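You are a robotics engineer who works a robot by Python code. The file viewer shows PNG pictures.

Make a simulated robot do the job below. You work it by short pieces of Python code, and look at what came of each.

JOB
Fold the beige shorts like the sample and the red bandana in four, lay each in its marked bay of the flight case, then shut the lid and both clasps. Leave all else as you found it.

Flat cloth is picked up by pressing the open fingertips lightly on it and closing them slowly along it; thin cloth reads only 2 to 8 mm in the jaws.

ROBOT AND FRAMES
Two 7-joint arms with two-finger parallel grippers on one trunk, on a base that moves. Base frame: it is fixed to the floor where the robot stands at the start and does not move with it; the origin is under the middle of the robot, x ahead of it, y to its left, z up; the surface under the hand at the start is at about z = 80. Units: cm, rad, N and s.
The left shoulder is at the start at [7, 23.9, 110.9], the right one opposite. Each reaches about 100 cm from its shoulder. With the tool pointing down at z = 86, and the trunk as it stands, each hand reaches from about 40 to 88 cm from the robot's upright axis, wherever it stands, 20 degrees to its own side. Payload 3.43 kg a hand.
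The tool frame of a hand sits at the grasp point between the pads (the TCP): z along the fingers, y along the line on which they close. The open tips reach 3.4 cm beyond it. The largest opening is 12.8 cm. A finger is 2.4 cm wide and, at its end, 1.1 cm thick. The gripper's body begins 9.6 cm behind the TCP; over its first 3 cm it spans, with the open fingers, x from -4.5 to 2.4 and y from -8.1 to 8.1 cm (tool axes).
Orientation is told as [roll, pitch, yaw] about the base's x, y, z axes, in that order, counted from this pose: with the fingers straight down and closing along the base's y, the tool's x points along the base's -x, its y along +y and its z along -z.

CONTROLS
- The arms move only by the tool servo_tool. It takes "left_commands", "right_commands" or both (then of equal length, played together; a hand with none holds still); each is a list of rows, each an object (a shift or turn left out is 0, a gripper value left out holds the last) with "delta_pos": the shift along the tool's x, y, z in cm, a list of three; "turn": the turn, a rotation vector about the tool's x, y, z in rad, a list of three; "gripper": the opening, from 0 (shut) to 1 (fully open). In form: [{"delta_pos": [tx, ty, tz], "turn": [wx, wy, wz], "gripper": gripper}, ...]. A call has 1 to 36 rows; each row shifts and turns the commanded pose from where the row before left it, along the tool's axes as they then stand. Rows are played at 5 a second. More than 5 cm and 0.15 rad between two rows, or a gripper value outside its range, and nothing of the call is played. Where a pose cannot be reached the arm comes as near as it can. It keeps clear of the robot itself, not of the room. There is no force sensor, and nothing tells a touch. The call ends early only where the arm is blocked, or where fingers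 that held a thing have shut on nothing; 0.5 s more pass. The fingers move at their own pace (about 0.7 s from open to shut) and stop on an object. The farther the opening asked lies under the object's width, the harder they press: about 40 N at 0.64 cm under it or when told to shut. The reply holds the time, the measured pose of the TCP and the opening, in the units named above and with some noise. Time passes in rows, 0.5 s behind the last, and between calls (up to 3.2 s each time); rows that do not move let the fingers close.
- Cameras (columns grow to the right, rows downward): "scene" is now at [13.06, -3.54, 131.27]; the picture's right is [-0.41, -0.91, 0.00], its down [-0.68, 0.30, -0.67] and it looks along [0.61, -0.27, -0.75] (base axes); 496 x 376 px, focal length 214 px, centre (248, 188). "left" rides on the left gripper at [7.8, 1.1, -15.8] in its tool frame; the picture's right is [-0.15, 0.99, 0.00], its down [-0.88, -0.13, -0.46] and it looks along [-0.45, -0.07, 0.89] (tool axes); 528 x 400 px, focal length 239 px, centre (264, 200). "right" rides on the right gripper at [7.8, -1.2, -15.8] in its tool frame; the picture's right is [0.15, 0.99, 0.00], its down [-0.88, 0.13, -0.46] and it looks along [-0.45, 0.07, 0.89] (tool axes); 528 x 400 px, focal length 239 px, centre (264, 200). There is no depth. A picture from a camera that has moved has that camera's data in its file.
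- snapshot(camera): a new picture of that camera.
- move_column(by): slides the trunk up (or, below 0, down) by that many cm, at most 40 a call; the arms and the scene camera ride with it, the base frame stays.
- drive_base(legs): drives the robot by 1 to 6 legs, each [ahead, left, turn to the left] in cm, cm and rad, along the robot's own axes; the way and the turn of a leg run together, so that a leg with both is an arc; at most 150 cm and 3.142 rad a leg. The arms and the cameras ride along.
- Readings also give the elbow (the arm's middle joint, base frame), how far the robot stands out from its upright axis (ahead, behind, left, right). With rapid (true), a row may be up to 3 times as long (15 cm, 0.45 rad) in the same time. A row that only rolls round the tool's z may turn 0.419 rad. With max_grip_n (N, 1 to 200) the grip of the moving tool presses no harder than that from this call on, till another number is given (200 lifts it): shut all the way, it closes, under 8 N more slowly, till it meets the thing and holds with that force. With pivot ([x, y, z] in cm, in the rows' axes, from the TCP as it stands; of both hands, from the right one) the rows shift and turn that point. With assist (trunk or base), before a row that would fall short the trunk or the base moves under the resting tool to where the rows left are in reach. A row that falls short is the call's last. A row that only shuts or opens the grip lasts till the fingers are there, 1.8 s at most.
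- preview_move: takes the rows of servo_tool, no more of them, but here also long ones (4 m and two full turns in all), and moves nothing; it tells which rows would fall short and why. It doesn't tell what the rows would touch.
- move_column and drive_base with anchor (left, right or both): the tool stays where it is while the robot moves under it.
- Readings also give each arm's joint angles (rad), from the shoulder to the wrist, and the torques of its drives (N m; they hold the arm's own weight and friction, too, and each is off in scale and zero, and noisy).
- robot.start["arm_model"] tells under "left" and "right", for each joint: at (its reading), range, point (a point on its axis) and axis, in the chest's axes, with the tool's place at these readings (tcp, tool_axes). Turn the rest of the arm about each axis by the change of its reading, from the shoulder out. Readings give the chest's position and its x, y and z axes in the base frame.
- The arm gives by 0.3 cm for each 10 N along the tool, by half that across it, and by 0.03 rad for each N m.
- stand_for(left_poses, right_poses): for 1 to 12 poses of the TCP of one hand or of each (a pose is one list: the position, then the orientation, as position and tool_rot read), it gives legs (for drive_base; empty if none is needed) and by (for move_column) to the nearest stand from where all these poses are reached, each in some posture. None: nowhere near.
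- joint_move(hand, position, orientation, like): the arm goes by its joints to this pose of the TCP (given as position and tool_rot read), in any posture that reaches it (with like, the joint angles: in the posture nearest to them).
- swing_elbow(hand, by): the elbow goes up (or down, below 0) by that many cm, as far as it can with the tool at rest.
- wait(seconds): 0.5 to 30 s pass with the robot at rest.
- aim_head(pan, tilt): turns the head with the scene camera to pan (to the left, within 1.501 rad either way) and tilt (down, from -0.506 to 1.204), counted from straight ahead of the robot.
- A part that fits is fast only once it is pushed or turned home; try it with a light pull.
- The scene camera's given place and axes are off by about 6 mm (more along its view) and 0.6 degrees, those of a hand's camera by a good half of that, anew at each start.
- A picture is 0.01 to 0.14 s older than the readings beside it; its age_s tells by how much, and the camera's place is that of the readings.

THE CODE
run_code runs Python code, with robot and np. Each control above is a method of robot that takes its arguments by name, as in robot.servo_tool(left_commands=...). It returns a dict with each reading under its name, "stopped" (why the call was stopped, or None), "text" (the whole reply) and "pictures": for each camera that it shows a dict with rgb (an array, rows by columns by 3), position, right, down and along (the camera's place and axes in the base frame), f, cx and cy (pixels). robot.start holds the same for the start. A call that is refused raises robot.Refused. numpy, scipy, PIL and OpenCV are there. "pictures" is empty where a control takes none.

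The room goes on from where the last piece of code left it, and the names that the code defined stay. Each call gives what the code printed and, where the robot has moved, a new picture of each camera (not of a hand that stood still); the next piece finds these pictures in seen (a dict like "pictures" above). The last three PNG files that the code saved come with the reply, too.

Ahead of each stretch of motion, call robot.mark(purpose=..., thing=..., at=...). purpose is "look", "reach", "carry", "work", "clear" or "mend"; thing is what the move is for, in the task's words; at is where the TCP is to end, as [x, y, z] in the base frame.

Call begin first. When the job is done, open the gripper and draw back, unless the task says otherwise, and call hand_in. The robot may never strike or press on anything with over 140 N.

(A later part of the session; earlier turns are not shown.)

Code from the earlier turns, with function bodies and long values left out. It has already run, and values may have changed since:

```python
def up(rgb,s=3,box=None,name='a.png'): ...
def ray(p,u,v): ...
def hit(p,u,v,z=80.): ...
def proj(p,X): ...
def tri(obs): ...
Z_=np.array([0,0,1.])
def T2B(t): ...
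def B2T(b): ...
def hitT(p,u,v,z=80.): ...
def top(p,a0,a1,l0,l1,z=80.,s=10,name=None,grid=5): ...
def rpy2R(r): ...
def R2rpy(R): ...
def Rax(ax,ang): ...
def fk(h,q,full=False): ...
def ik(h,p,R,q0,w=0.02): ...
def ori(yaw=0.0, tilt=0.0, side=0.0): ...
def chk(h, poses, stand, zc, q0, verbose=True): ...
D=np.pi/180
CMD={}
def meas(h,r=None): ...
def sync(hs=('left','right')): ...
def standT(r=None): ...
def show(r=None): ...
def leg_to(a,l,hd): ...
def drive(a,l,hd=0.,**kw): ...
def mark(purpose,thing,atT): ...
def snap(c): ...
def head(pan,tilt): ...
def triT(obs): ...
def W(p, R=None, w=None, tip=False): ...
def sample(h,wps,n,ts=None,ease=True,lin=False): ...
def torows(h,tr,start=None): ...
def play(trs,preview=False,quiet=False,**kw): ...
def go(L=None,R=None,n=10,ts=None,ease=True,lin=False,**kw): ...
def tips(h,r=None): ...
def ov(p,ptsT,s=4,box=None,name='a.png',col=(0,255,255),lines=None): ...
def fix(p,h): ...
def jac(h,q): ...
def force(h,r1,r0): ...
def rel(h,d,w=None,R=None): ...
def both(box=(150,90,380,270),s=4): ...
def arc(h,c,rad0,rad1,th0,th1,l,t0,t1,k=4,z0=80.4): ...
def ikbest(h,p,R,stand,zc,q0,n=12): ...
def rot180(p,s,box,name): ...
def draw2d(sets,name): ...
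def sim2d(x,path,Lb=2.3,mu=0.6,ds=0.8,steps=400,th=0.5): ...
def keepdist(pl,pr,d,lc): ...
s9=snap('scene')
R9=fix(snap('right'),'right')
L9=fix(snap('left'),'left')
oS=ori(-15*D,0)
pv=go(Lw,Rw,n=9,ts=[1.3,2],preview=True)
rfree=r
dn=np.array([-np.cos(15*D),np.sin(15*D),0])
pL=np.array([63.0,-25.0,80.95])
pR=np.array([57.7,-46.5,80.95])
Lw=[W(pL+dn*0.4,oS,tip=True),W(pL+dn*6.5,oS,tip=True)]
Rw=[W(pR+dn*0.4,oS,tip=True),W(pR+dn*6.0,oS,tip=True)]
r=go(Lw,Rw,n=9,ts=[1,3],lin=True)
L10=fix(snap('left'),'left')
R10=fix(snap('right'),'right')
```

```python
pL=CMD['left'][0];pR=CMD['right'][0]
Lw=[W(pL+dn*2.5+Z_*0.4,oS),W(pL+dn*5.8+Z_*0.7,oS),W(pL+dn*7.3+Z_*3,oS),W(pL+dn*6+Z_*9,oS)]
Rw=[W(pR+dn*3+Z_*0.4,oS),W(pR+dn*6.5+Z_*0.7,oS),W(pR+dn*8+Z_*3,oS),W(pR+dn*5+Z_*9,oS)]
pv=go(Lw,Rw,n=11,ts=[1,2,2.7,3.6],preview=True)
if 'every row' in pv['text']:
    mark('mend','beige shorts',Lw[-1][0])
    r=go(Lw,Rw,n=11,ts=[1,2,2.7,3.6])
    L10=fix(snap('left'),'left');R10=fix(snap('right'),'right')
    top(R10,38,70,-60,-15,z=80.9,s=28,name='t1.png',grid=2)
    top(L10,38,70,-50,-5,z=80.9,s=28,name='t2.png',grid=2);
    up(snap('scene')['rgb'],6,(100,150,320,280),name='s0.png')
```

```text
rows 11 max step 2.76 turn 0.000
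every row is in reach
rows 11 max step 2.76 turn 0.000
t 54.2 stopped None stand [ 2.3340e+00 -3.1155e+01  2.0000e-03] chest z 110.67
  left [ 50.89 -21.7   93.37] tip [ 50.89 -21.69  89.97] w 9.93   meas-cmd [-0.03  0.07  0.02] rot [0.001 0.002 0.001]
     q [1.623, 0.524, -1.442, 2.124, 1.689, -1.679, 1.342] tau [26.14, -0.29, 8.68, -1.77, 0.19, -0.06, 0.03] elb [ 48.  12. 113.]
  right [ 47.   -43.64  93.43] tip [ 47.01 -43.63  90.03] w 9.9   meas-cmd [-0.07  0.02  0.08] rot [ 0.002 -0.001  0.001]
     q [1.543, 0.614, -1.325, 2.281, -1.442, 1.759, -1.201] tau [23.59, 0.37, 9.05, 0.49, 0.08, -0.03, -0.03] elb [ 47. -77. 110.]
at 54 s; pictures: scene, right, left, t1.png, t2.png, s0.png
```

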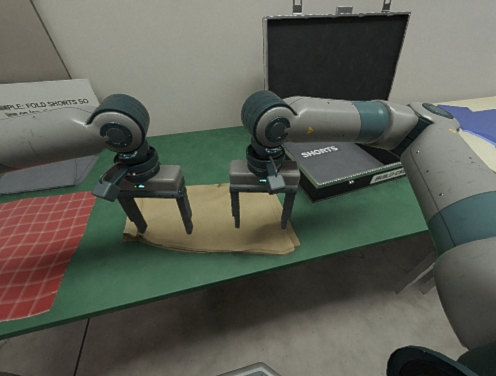

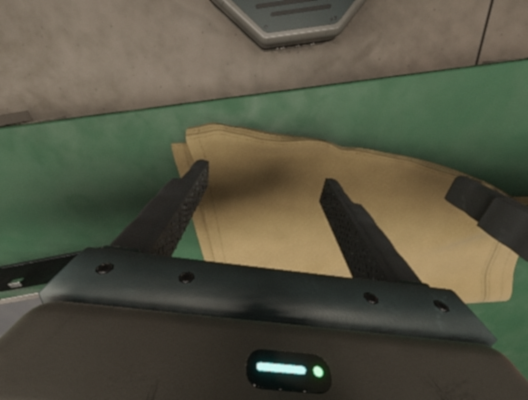

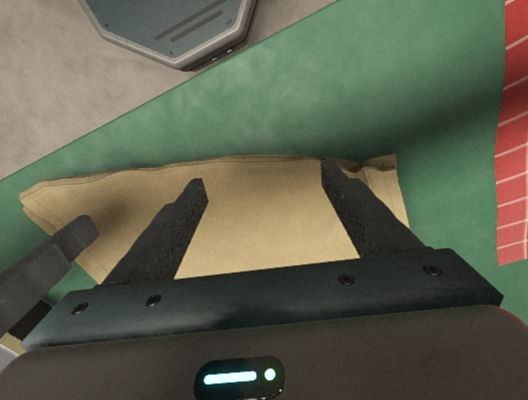

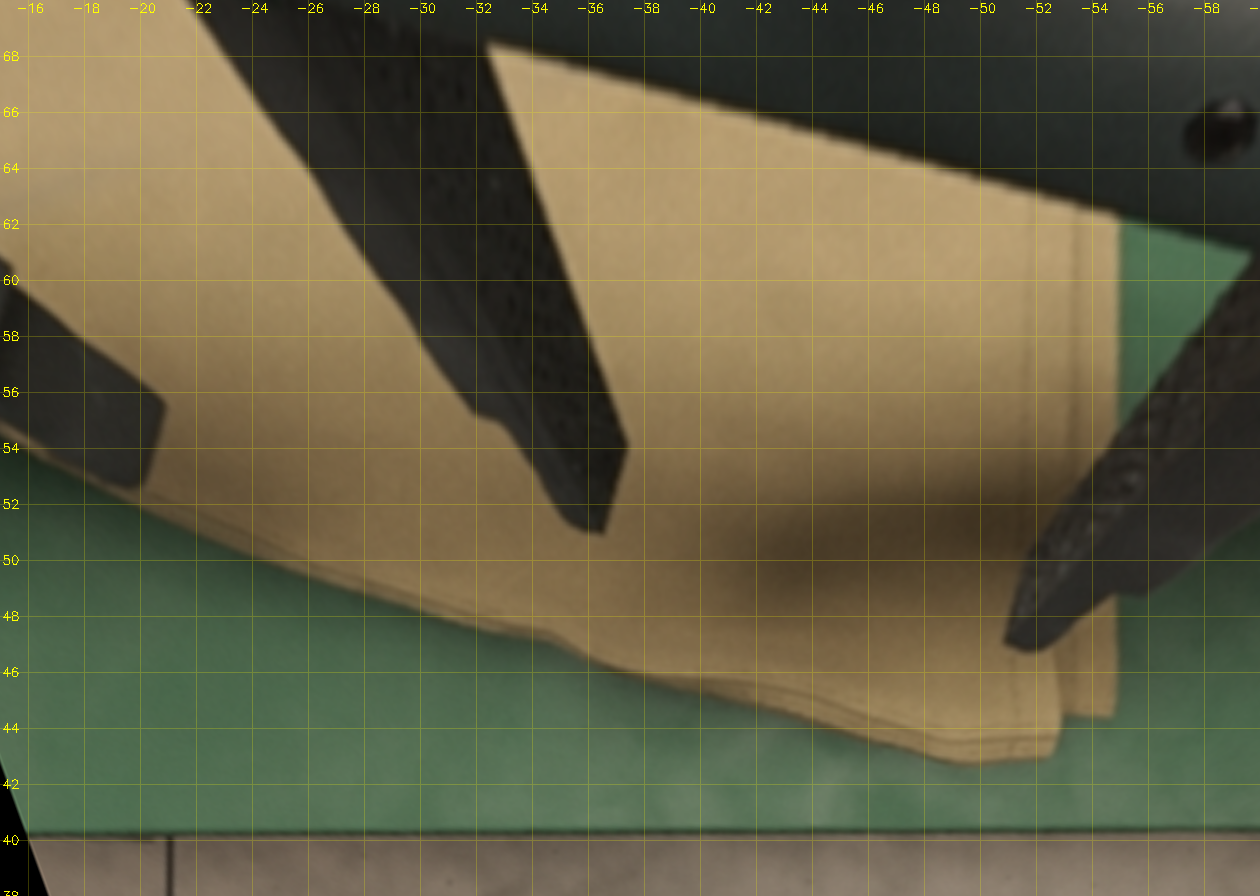

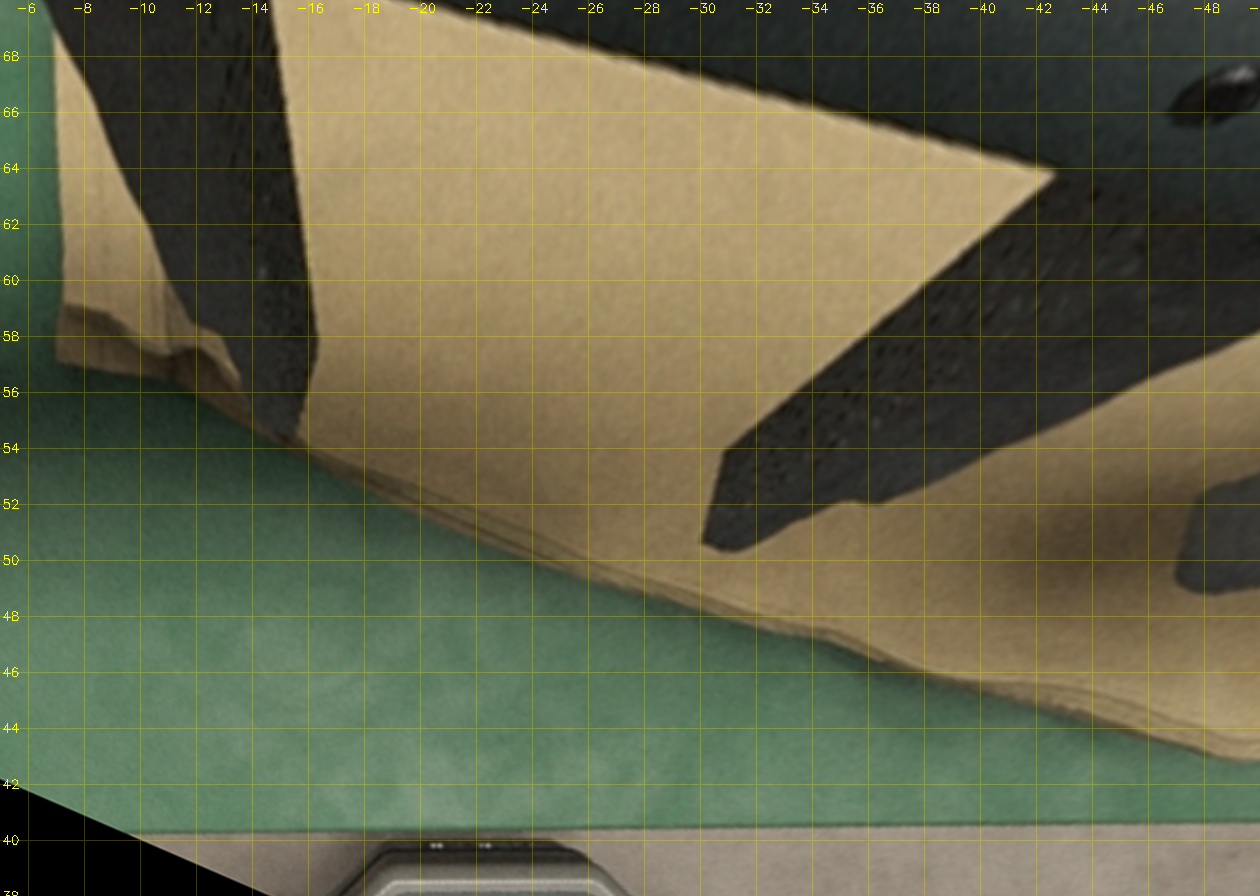

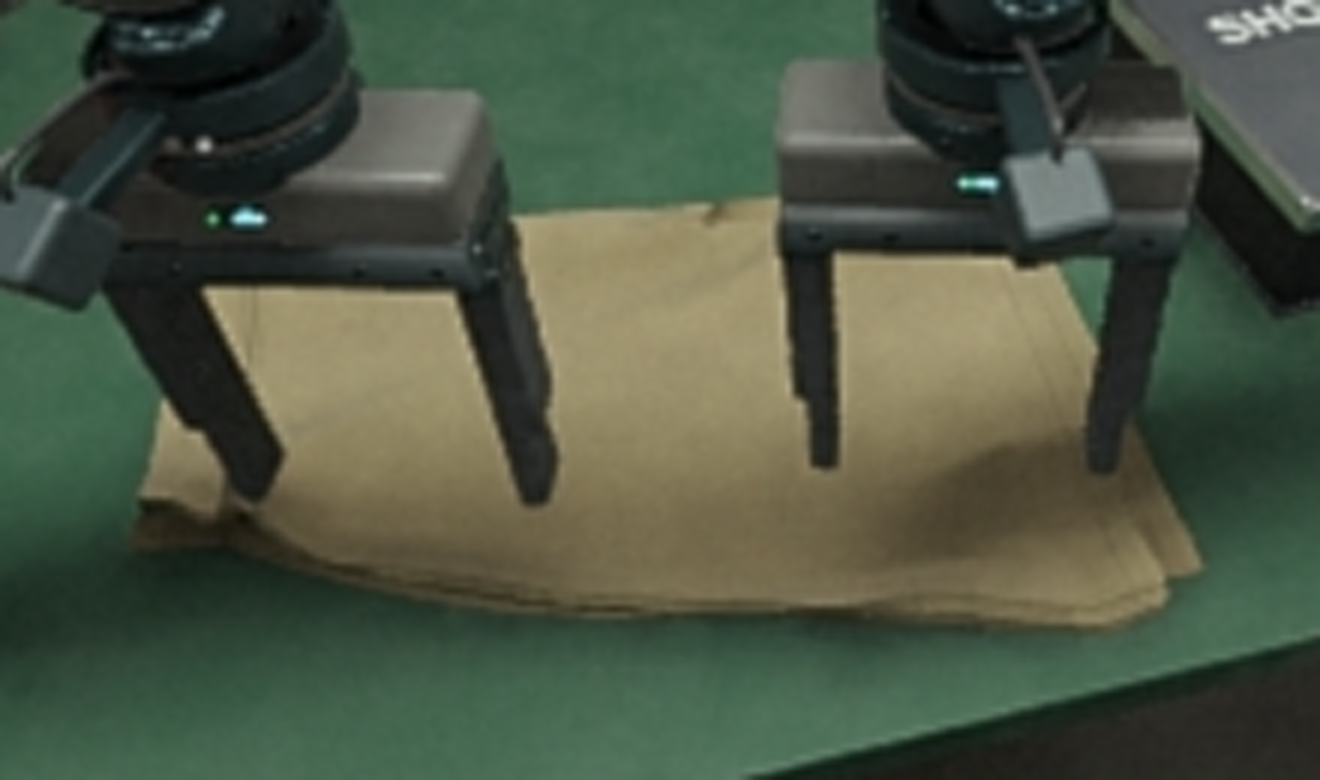

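```python
sets=[]
N=55;x=np.c_[np.linspace(88.5-0.8*(N-1),88.5,N),np.zeros(N)]
for Lb in(2.2,3.0):
    path=[(88.1,0.3,60),(86,4,80),(76,14.5,90),(66,20,100),(56,13,115),(45.5,3.8,130),None]
    o=sim2d(x,path,Lb,th=0.9);sets.append(o[1:]);print(Lb,[round(float(q[:,0].max())-100,1) for q in o],'hem',round(o[-1][0,0]-100,1),'edge',round(o[-1][-1,0]-100-4.4,1))
draw2d(sets,'sim.png')
qR=r['right_joint angles']
poses=[W((66,-9.3,80.5),ori(0,0,-7*D),tip=True),W((66,-11,80.5),ori(0,0,-16*D),tip=True),W((66,-24,95),ori(0,0,0),tip=True),W((66,-34,100.5),ori(0,0,10*D),tip=True),W((66,-44,93.5),ori(0,0,25*D),tip=True),W((66,-54.5,84.5),ori(0,0,40*D),tip=True)]
chk('right',[w[:2] for w in poses],(10,-31,0),111,qR);
```

```text
2.2 [-13.9, -24.0, -31.4, -33.0, -34.3, -34.3] hem -54.7 edge -60.5
3.0 [-13.9, -23.7, -30.8, -31.9, -34.6, -34.6] hem -54.7 edge -60.4
right [66. -9. 84.] err 0.00 [ 1.49 -0.32 -1.57  1.07 -1.66  1.67 -1.75] elbow [ 57. -39. 108.]
right [ 66. -10.  84.] err 0.24 [ 1.47 -0.38 -1.57  0.97 -1.72  1.82 -1.79] elbow [ 56. -36. 108.]
right [ 66. -24.  98.] err 0.00 [ 1.59  0.1  -1.3   1.58 -1.55  1.84 -1.65] elbow [ 60. -56. 113.]
right [ 66. -35. 104.] err 0.00 [ 1.58  0.38 -1.14  1.77 -1.44  1.82 -1.72] elbow [ 58. -68. 113.]
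right [ 66. -45.  97.] err 0.00 [ 1.31  0.74 -1.01  1.94 -1.44  1.59 -1.97] elbow [ 50. -82. 104.]
right [ 66. -57.  87.] err 0.00 [ 0.97  1.03 -0.9   1.84 -1.29  1.33 -2.47] elbow [ 38. -90.  99.]
at 54 s; pictures: sim.png
```

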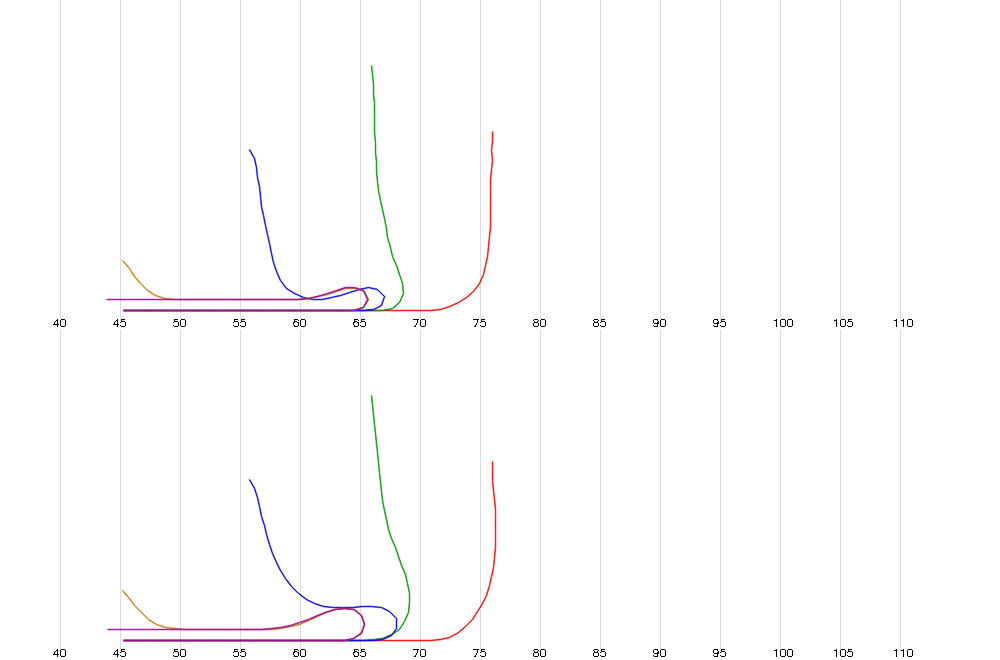

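```python
mark('reach','beige shorts',CMD['right'][0]+np.array([6.7,7,0]))
r=drive(9,-24,0)
def pinchpose(inner,w,phi,yaw=0.):
    # pose whose inner finger's (tool -y) tip edge is at 'inner'; the outer finger (tool +y) is lower by the tilt phi
    R=Rax([0,0,1],yaw)@ori(0,0,-phi)
    return W(np.array(inner,float)+R[:,1]*w/2,R,w,tip=True)
Lw=[W((58,2,95),ori(-8*D,0),7,tip=True),W((58,16,97),ori(0,0),5.5,tip=True)]
Rw=[W((61,-22,90),ori(-7*D,0,-3*D),7,tip=True),pinchpose((66,-11.9,85),5.2,7.3*D)]
pv=go(Lw,Rw,n=11,ts=[1,2],preview=True)
if 'every row' in pv['text']:
    mark('reach','beige shorts',Rw[-1][0])
    r=go(Lw,Rw,n=11,ts=[1,2])
    R11=fix(snap('right'),'right');L11=fix(snap('left'),'left');s11=snap('scene')
    top(R11,52,80,-24,2,z=80.7,s=32,name='t1.png',grid=2)
    rot180(L11,4,(0,40,300,290),'s2.png')
    top(s11,38,82,-66,0,z=80.8,s=20,name='t0.png')
```

```text
t 56.0 stopped None stand [ 9.5750e+00 -2.4112e+01  1.0000e-03] chest z 110.67
  left [ 57.51 -14.54  93.39] tip [ 57.51 -14.54  89.99] w 9.93   meas-cmd [0. 0. 0.] rot [0. 0. 0.]
     q [1.623, 0.524, -1.442, 2.124, 1.689, -1.679, 1.344] tau [26.28, 0.78, 8.43, -2.1, -0.03, 0.01, 0.07] elb [ 55.  19. 113.]
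  right [ 53.61 -36.48  93.43] tip [ 53.62 -36.48  90.03] w 9.9   meas-cmd [0. 0. 0.] rot [0. 0. 0.]
     q [1.543, 0.613, -1.325, 2.281, -1.442, 1.759, -1.199] tau [23.26, 1.04, 9.18, 0.74, 0.03, -0.15, -0.1] elb [ 54. -70. 110.]
rows 11 max step 4.05 turn 0.035
every row is in reach
rows 11 max step 4.05 turn 0.035
t 59.7 stopped None stand [ 9.5650e+00 -2.4115e+01  1.0000e-03] chest z 110.61
  left [ 58.02  16.06 100.32] tip [58.02 16.06 96.92] w 5.43   meas-cmd [ 0.02  0.06 -0.08] rot [ 0.     0.    -0.003]
     q [1.71, 1.187, -1.346, 2.049, 1.782, -1.859, 0.892] tau [18.16, -2.13, 8.22, -2.15, 0.11, 0.09, 0.2] elb [ 35.  39. 114.]
  right [65.98 -8.92 88.  ] tip [65.97 -9.35 84.63] w 5.28   meas-cmd [-0.02 -0.03 -0.04] rot [ 0.001  0.002 -0.003]
     q [1.573, -0.115, -1.543, 1.344, -1.592, 1.721, -1.676] tau [27.46, 1.17, 10.43, 1.83, 0.13, 0.02, 0.02] elb [ 59. -39. 111.]
at 60 s; pictures: scene, right, left, t1.png, s2.png, t0.png
```

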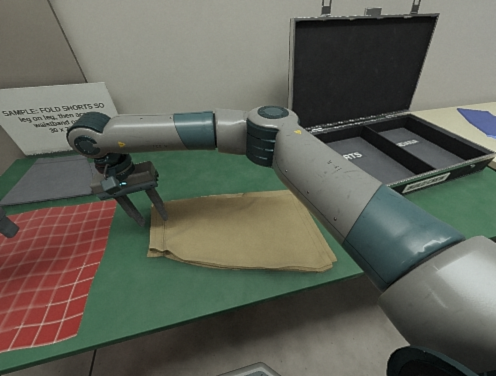

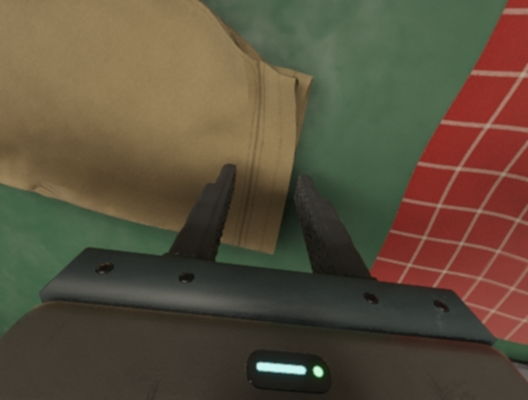

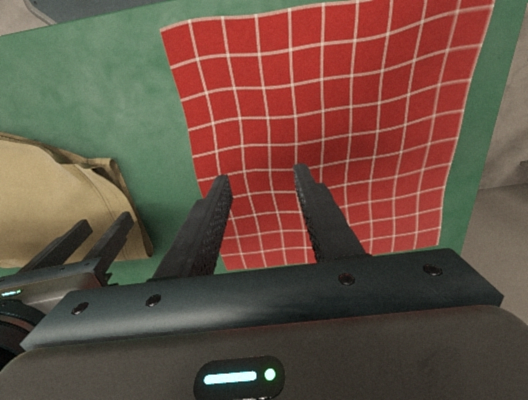

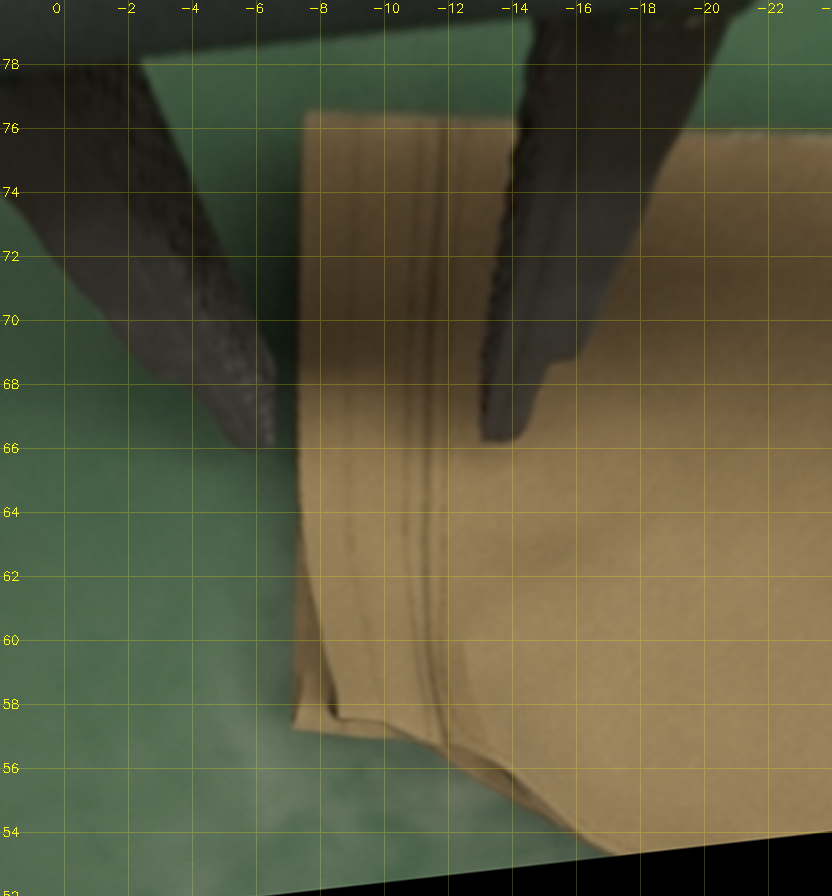

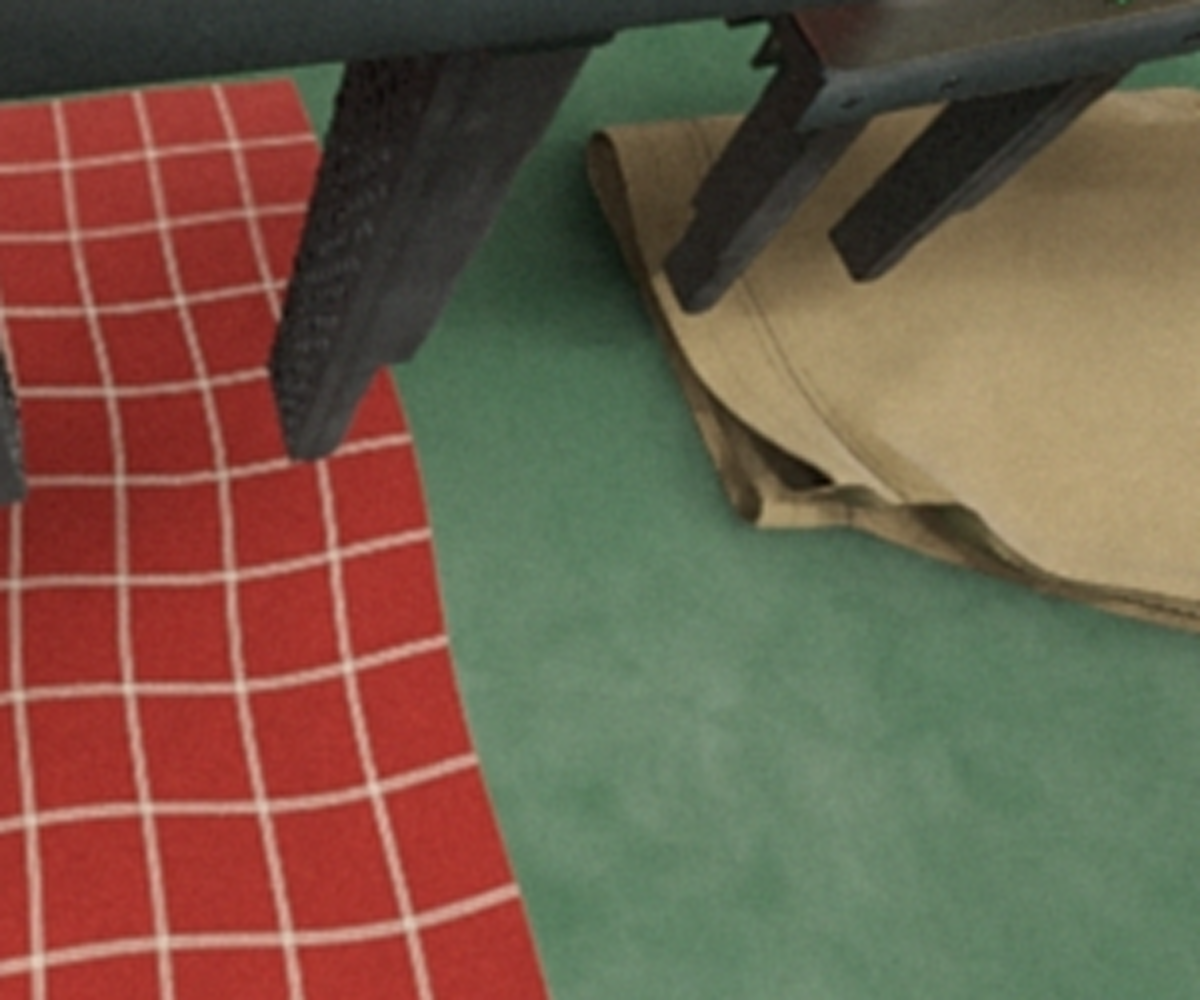

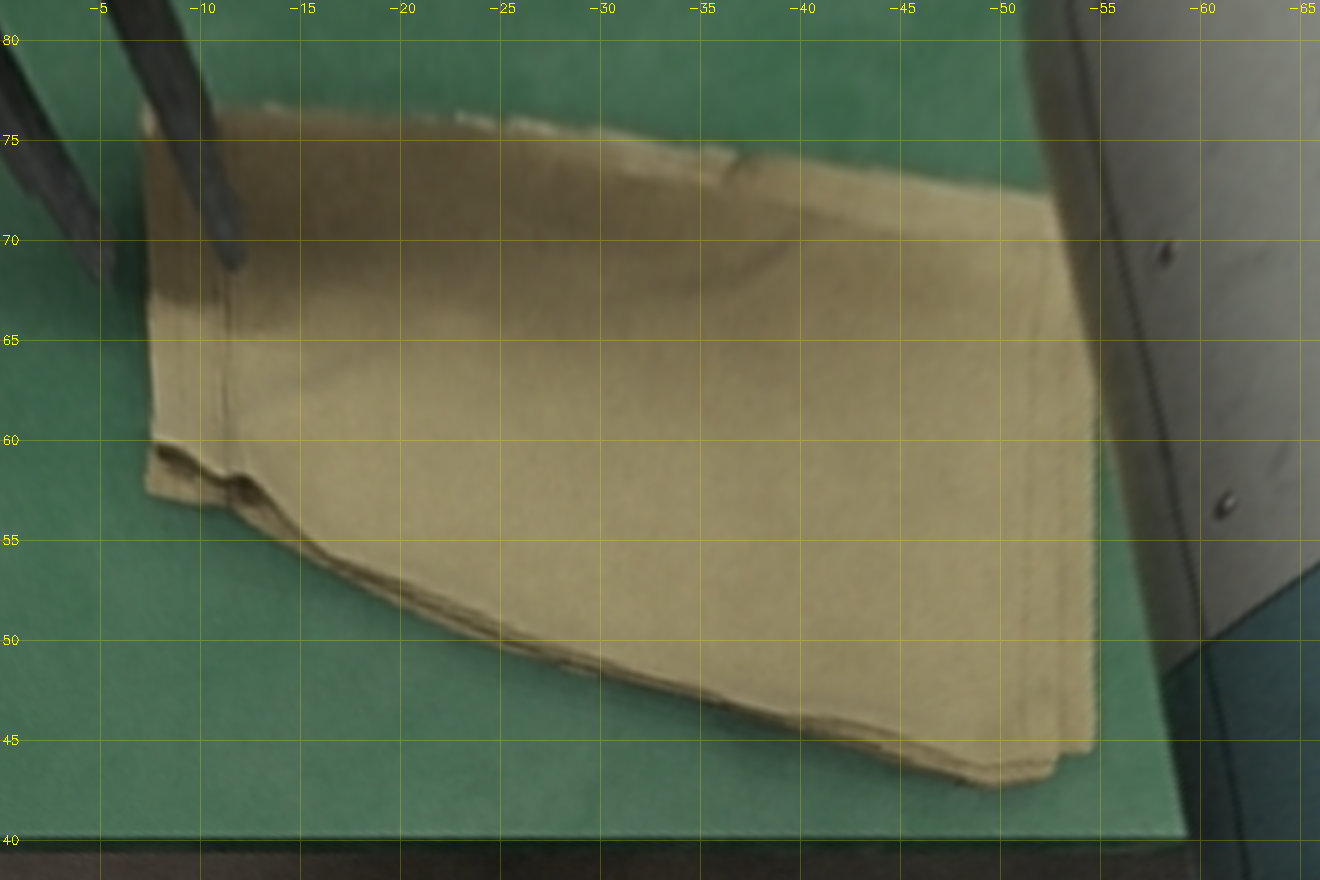

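```python
rfree=r
def phi_of(w,dz,mx=17*D): return min(mx,np.arcsin(min(1,dz/(w+0.7))))
inner=np.array([64.5,-12.3,80.55])
Rw=[pinchpose(inner,5.7,phi_of(5.7,0.75))]
mark('reach','beige shorts',Rw[-1][0])
r=go(R=Rw,n=6);print(force('right',r,rfree))
```

```text
rows 6 max step 1.00 turn 0.002
t 61.3 stopped None stand [ 9.5750e+00 -2.4112e+01  1.0000e-03] chest z 110.62
  left [ 58.    16.01 100.33] tip [58.   16.01 96.93] w 5.43   meas-cmd [-0.    0.01 -0.07] rot [ 0.     0.    -0.003]
     q [1.71, 1.187, -1.346, 2.049, 1.782, -1.857, 0.892] tau [18.21, -2.41, 8.25, -3.06, 0.12, 0.19, 0.22] elb [ 35.  39. 114.]
  right [64.62 -9.14 83.83] tip [64.63 -9.53 80.45] w 5.58   meas-cmd [ 0.12 -0.07  0.24] rot [ 0.002 -0.003 -0.005]
     q [1.515, -0.099, -1.583, 1.403, -1.639, 1.667, -1.628] tau [23.49, -0.79, 8.5, 2.71, 0.54, -0.35, 0.02] elb [ 59. -40. 108.]
[ 2.6 -1.9  6.9]
at 61 s; pictures: scene, right
```

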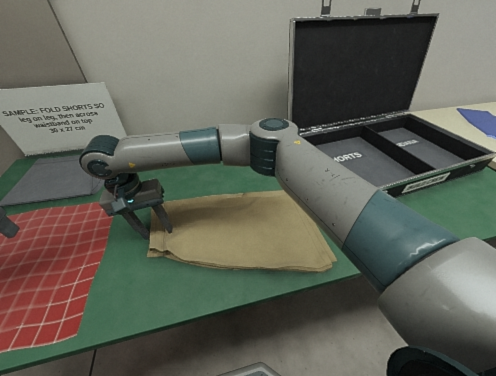

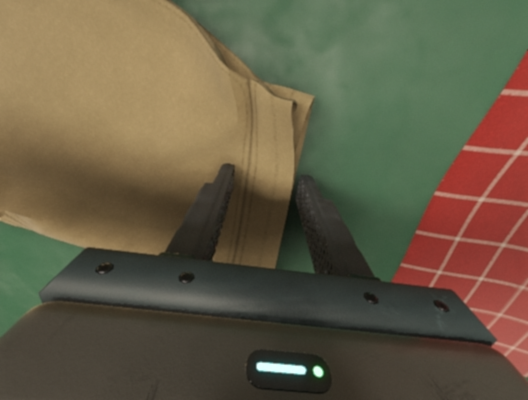

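```python
def closing(inner,ws,dz,yaw=0.,wend=1.7,mx=16*D):
    tr=[]
    for w in ws:
        wg=max(w,wend);p,R,_=pinchpose(inner,wg,phi_of(wg,dz,mx),yaw);tr.append((p,R,w/12.8))
    return tr
mark('work','beige shorts',CMD['right'][0]+np.array([0,-1.5,0]))
r=play({'right':closing(inner,[5.2,4.7,4.2,3.7,3.2,2.7,2.2,1.7,1.0,0,0],0.75)})
print(force('right',r,rfree))
rot180(snap('right'),5,(160,50,380,270),'s1.png');rot180(snap('left'),6,(0,110,200,280),'s2.png')
```

```text
rows 11 max step 0.22 turn 0.039
t 63.8 stopped None stand [ 9.5690e+00 -2.4125e+01  1.0000e-03] chest z 110.73
  left [ 58.01  15.94 100.33] tip [58.01 15.94 96.93] w 5.43   meas-cmd [ 0.01 -0.06 -0.07] rot [ 0.     0.    -0.003]
     q [1.707, 1.185, -1.347, 2.047, 1.78, -1.855, 0.892] tau [18.39, -1.16, 8.42, -2.6, 0.13, 0.03, 0.02] elb [ 35.  39. 114.]
  right [ 64.53 -10.48  84.03] tip [ 64.53 -11.42  80.76] w 0.96   meas-cmd [0.03 0.07 0.45] rot [-0.002 -0.    -0.   ]
     q [1.56, -0.164, -1.667, 1.323, -1.583, 1.756, -1.651] tau [21.53, 0.86, 5.87, 0.8, 0.09, -0.38, -0.14] elb [ 58. -37. 110.]
[-1.4 -0.3 13.8]
at 64 s; pictures: scene, right, s1.png, s2.png
```

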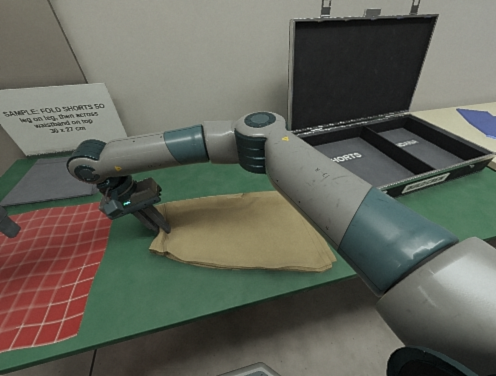

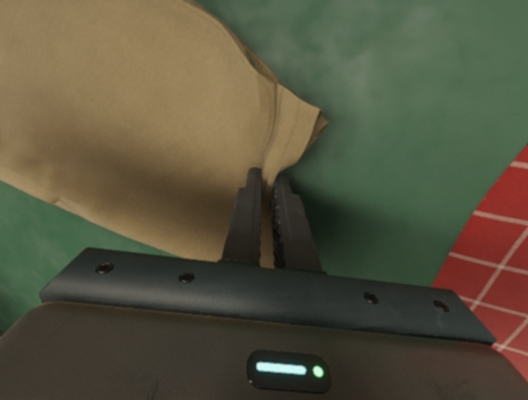

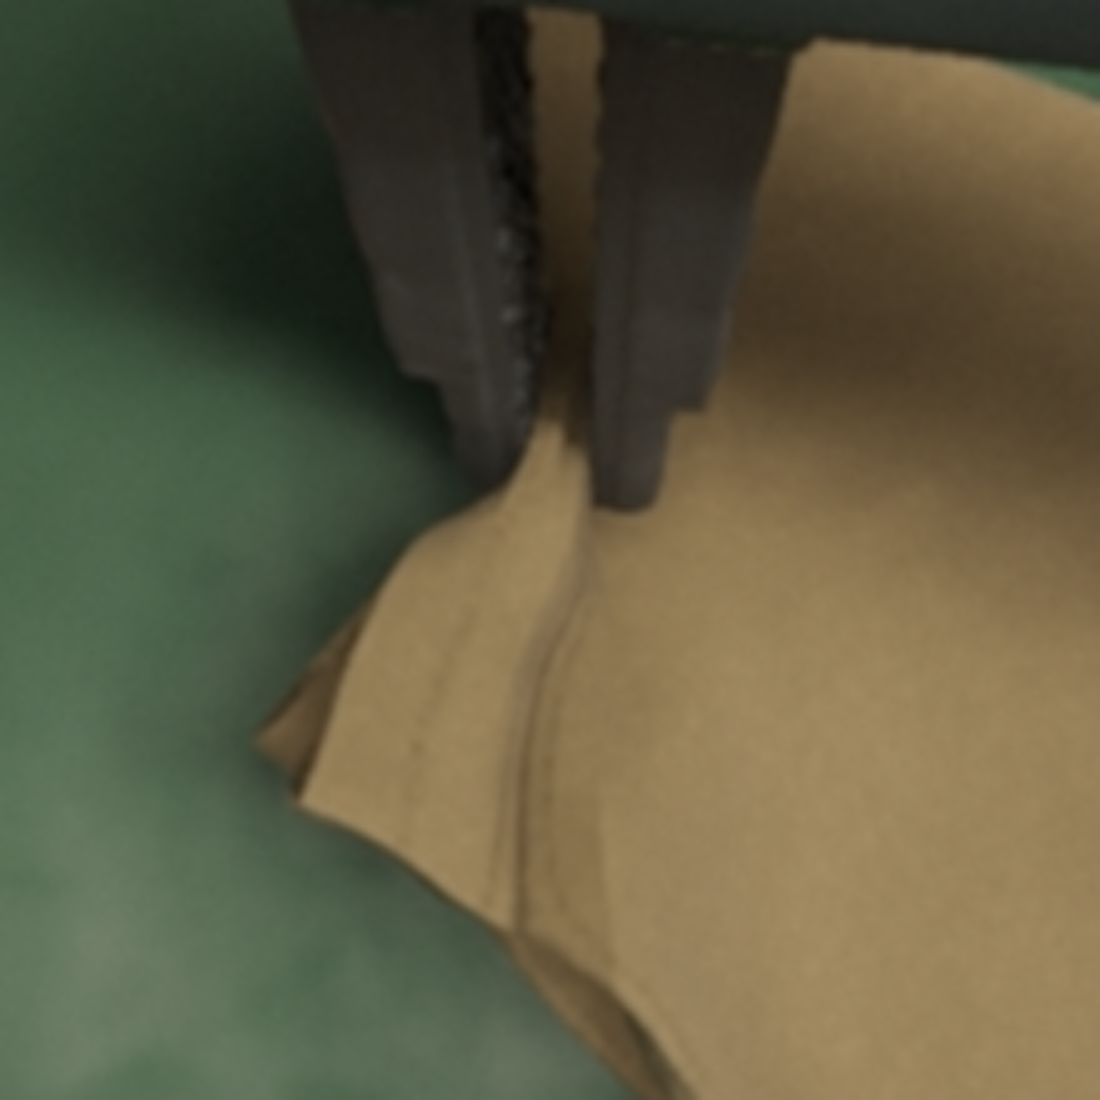

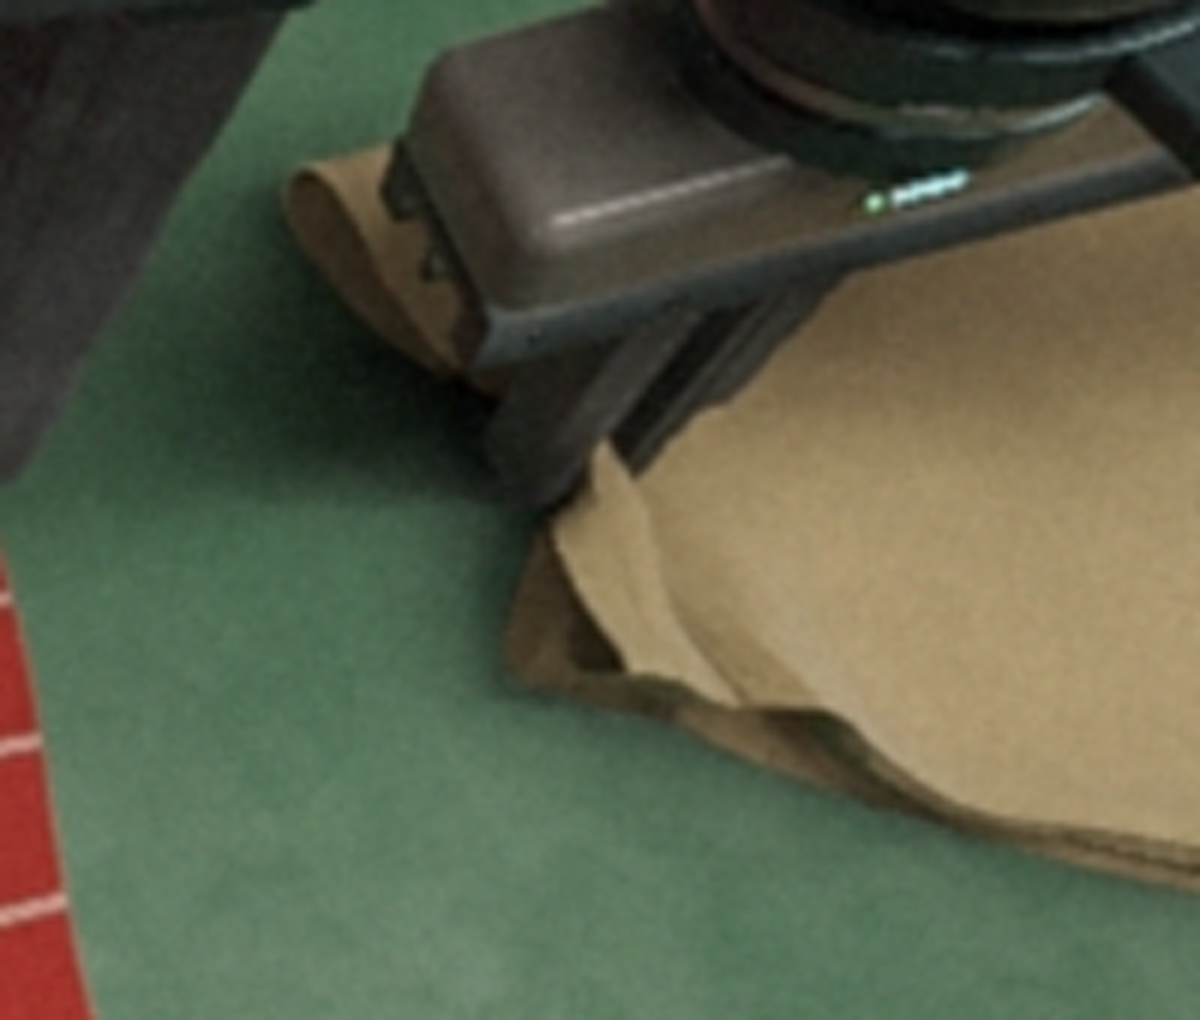

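```python
Rw=[W((64.5,-12.3,83.5),ori(0,0,-13*D),tip=True),W((64.5,-16.5,89),ori(0,0,-7*D),tip=True)]
mark('work','beige shorts',Rw[-1][0])
r=go(R=Rw,n=7,ts=[1,2.6])
rot180(snap('right'),5,(160,20,400,240),'s1.png');rot180(snap('left'),6,(0,110,200,280),'s2.png')
up(snap('scene')['rgb'],6,(100,130,320,280),name='s0.png')
```

```text
rows 7 max step 2.16 turn 0.031
t 65.7 stopped None stand [ 9.5650e+00 -2.4115e+01  1.0000e-03] chest z 110.72
  left [ 58.05  15.99 100.32] tip [58.05 15.99 96.92] w 5.43   meas-cmd [ 0.05 -0.01 -0.08] rot [ 0.     0.    -0.003]
     q [1.709, 1.187, -1.347, 2.049, 1.78, -1.855, 0.892] tau [18.19, -1.71, 8.51, -2.96, 0.2, 0.01, 0.14] elb [ 35.  39. 114.]
  right [ 64.51 -16.11  92.31] tip [ 64.51 -16.52  88.93] w 0.9   meas-cmd [ 0.01 -0.02 -0.06] rot [0.002 0.    0.002]
     q [1.646, 0.063, -1.525, 1.587, -1.504, 1.738, -1.613] tau [28.92, 1.65, 11.13, 1.25, 0.18, 0.12, -0.07] elb [ 59. -47. 114.]
at 66 s; pictures: scene, right, s1.png, s2.png, s0.png
```

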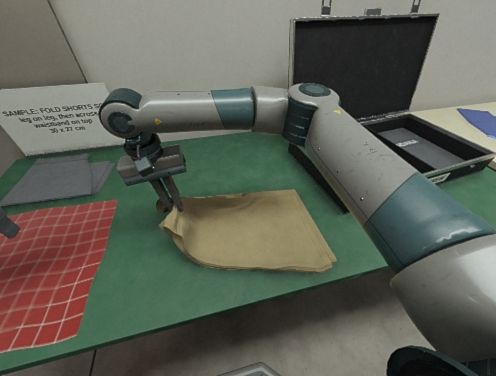

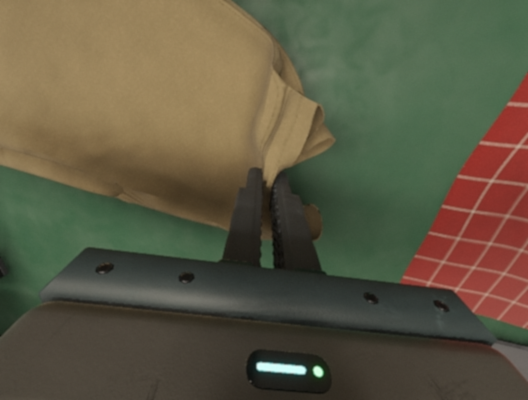

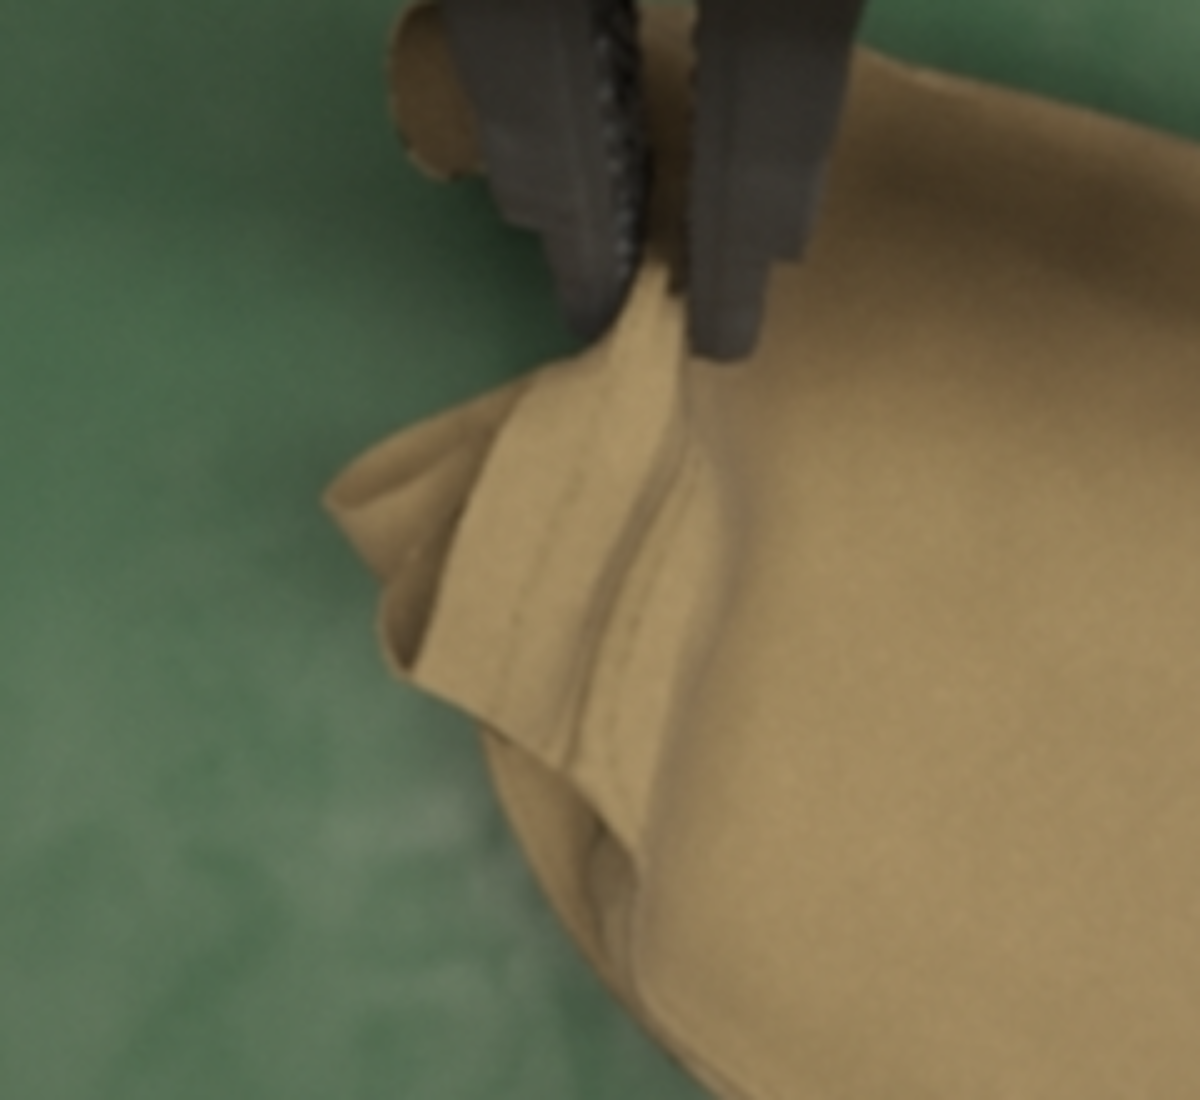

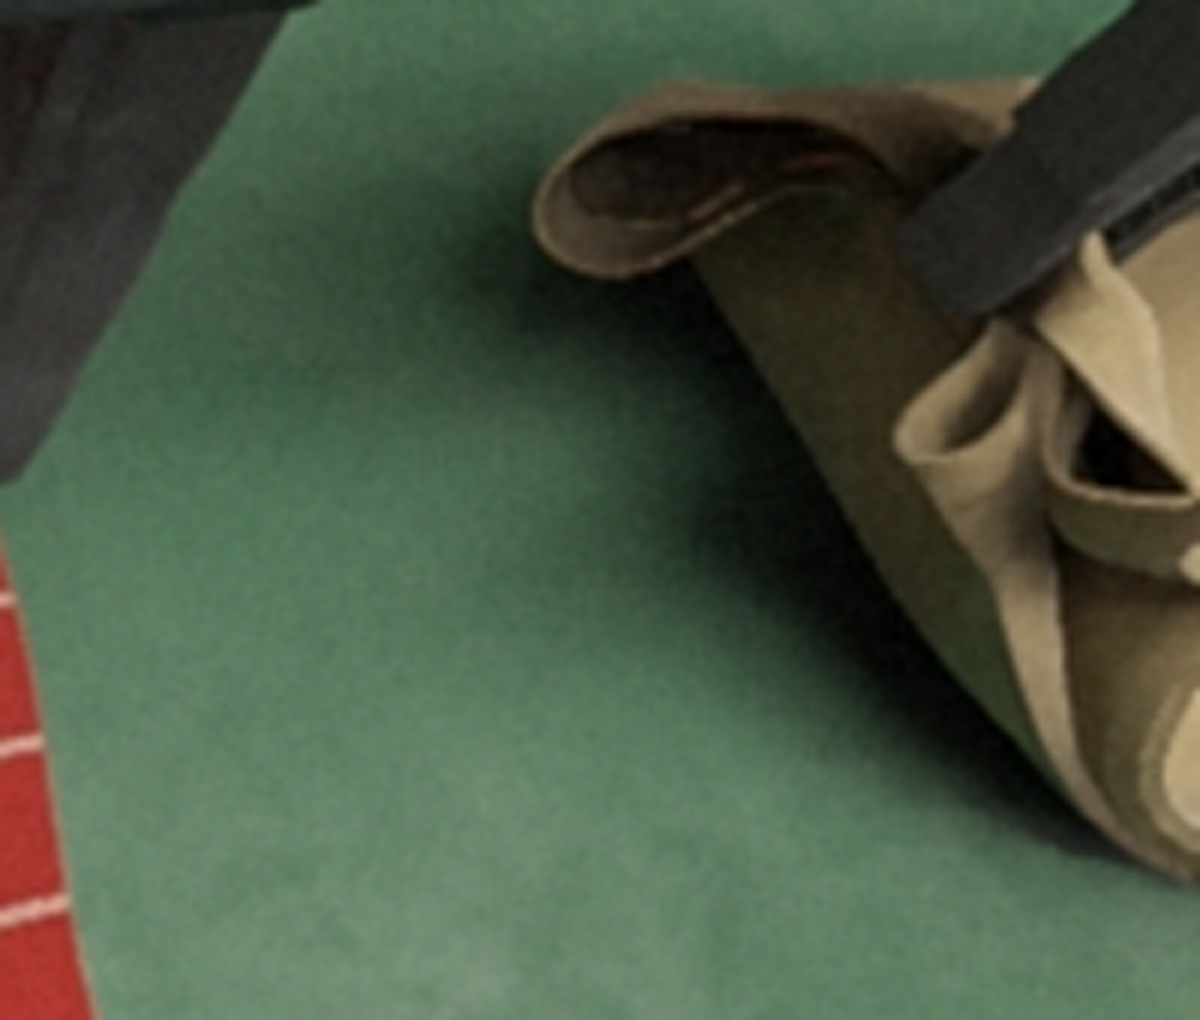

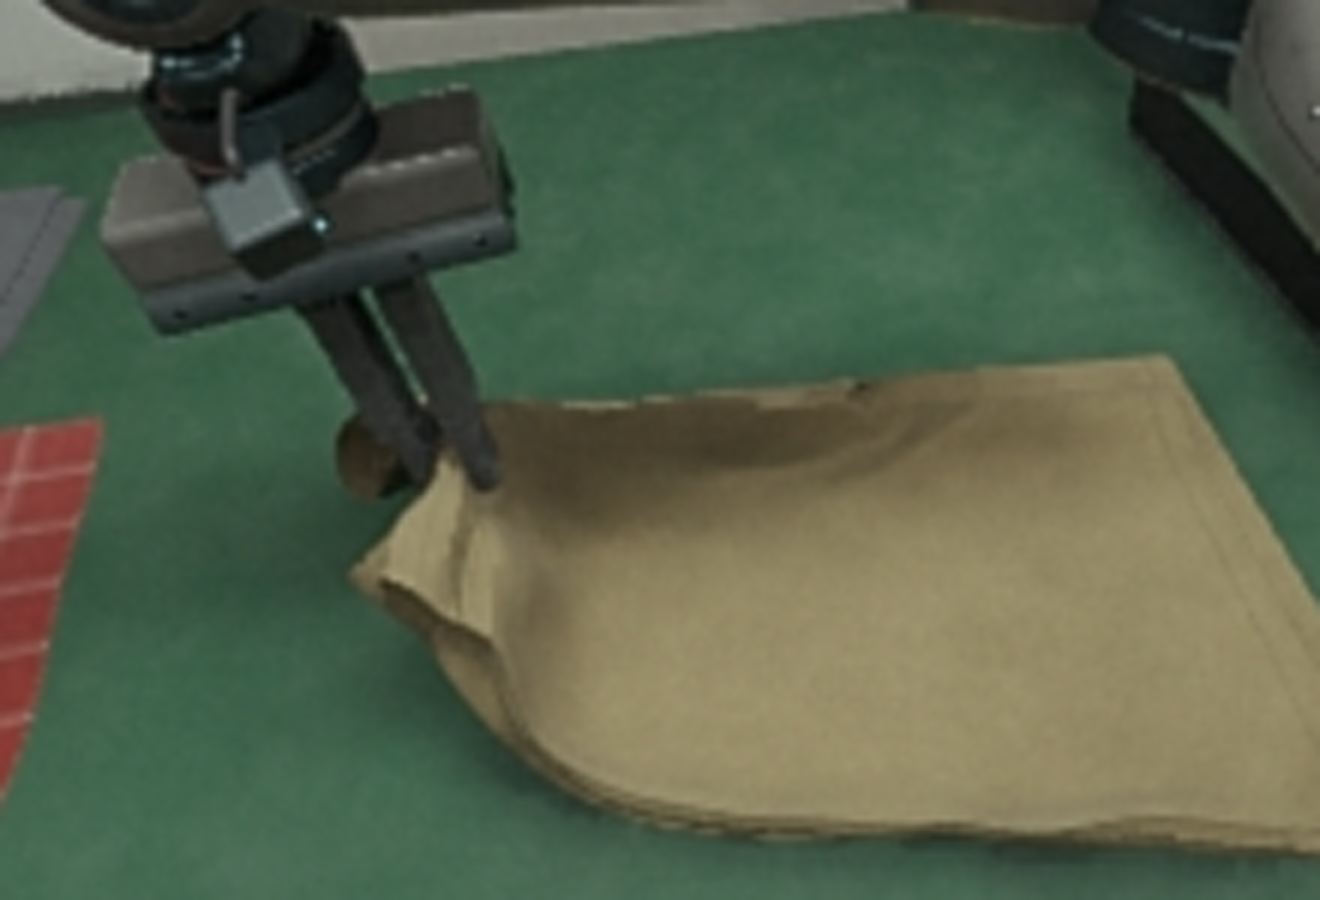

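```python
Rw=[W((64.5,-24.5,96.5),ori(0,0,2*D),tip=True),W((64.5,-33.5,101.5),ori(0,0,15*D),tip=True),W((64.5,-43.5,95),ori(0,0,35*D),tip=True),W((64.5,-53.3,85.6),ori(0,0,52*D),tip=True)]
pv=go(R=Rw,n=20,preview=True)
if 'every row' in pv['text']:
    mark('work','beige shorts',Rw[-1][0])
    r=go(R=Rw,n=20)
    R12=fix(snap('right'),'right');s12=snap('scene')
    rot180(R12,3,(100,0,528,280),'s1.png');rot180(snap('left'),6,(0,110,200,280),'s2.png')
    up(s12['rgb'],6,(170,130,390,300),name='s0.png')
```

```text
rows 20 max step 3.48 turn 0.085
every row is in reach
rows 20 max step 3.48 turn 0.085
t 70.9 stopped None stand [ 9.5650e+00 -2.4115e+01  1.0000e-03] chest z 110.62
  left [ 58.04  15.85 100.37] tip [58.04 15.86 96.97] w 5.43   meas-cmd [ 0.04 -0.15 -0.03] rot [ 0.002 -0.    -0.003]
     q [1.709, 1.187, -1.347, 2.046, 1.78, -1.857, 0.888] tau [18.19, -1.77, 8.58, -2.45, 0.2, 0.07, 0.14] elb [ 35.  39. 114.]
  right [ 64.43 -56.01  87.57] tip [ 64.43 -53.34  85.47] w 0.75   meas-cmd [-0.07 -0.03 -0.12] rot [-0.004 -0.002  0.002]
     q [1.002, 1.211, -1.045, 1.724, -0.918, 1.22, -2.834] tau [17.78, 12.09, 10.9, 3.2, 0.93, -0.47, 0.03] elb [ 33. -87. 102.]
at 71 s; pictures: scene, right, s1.png, s2.png, s0.png
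```

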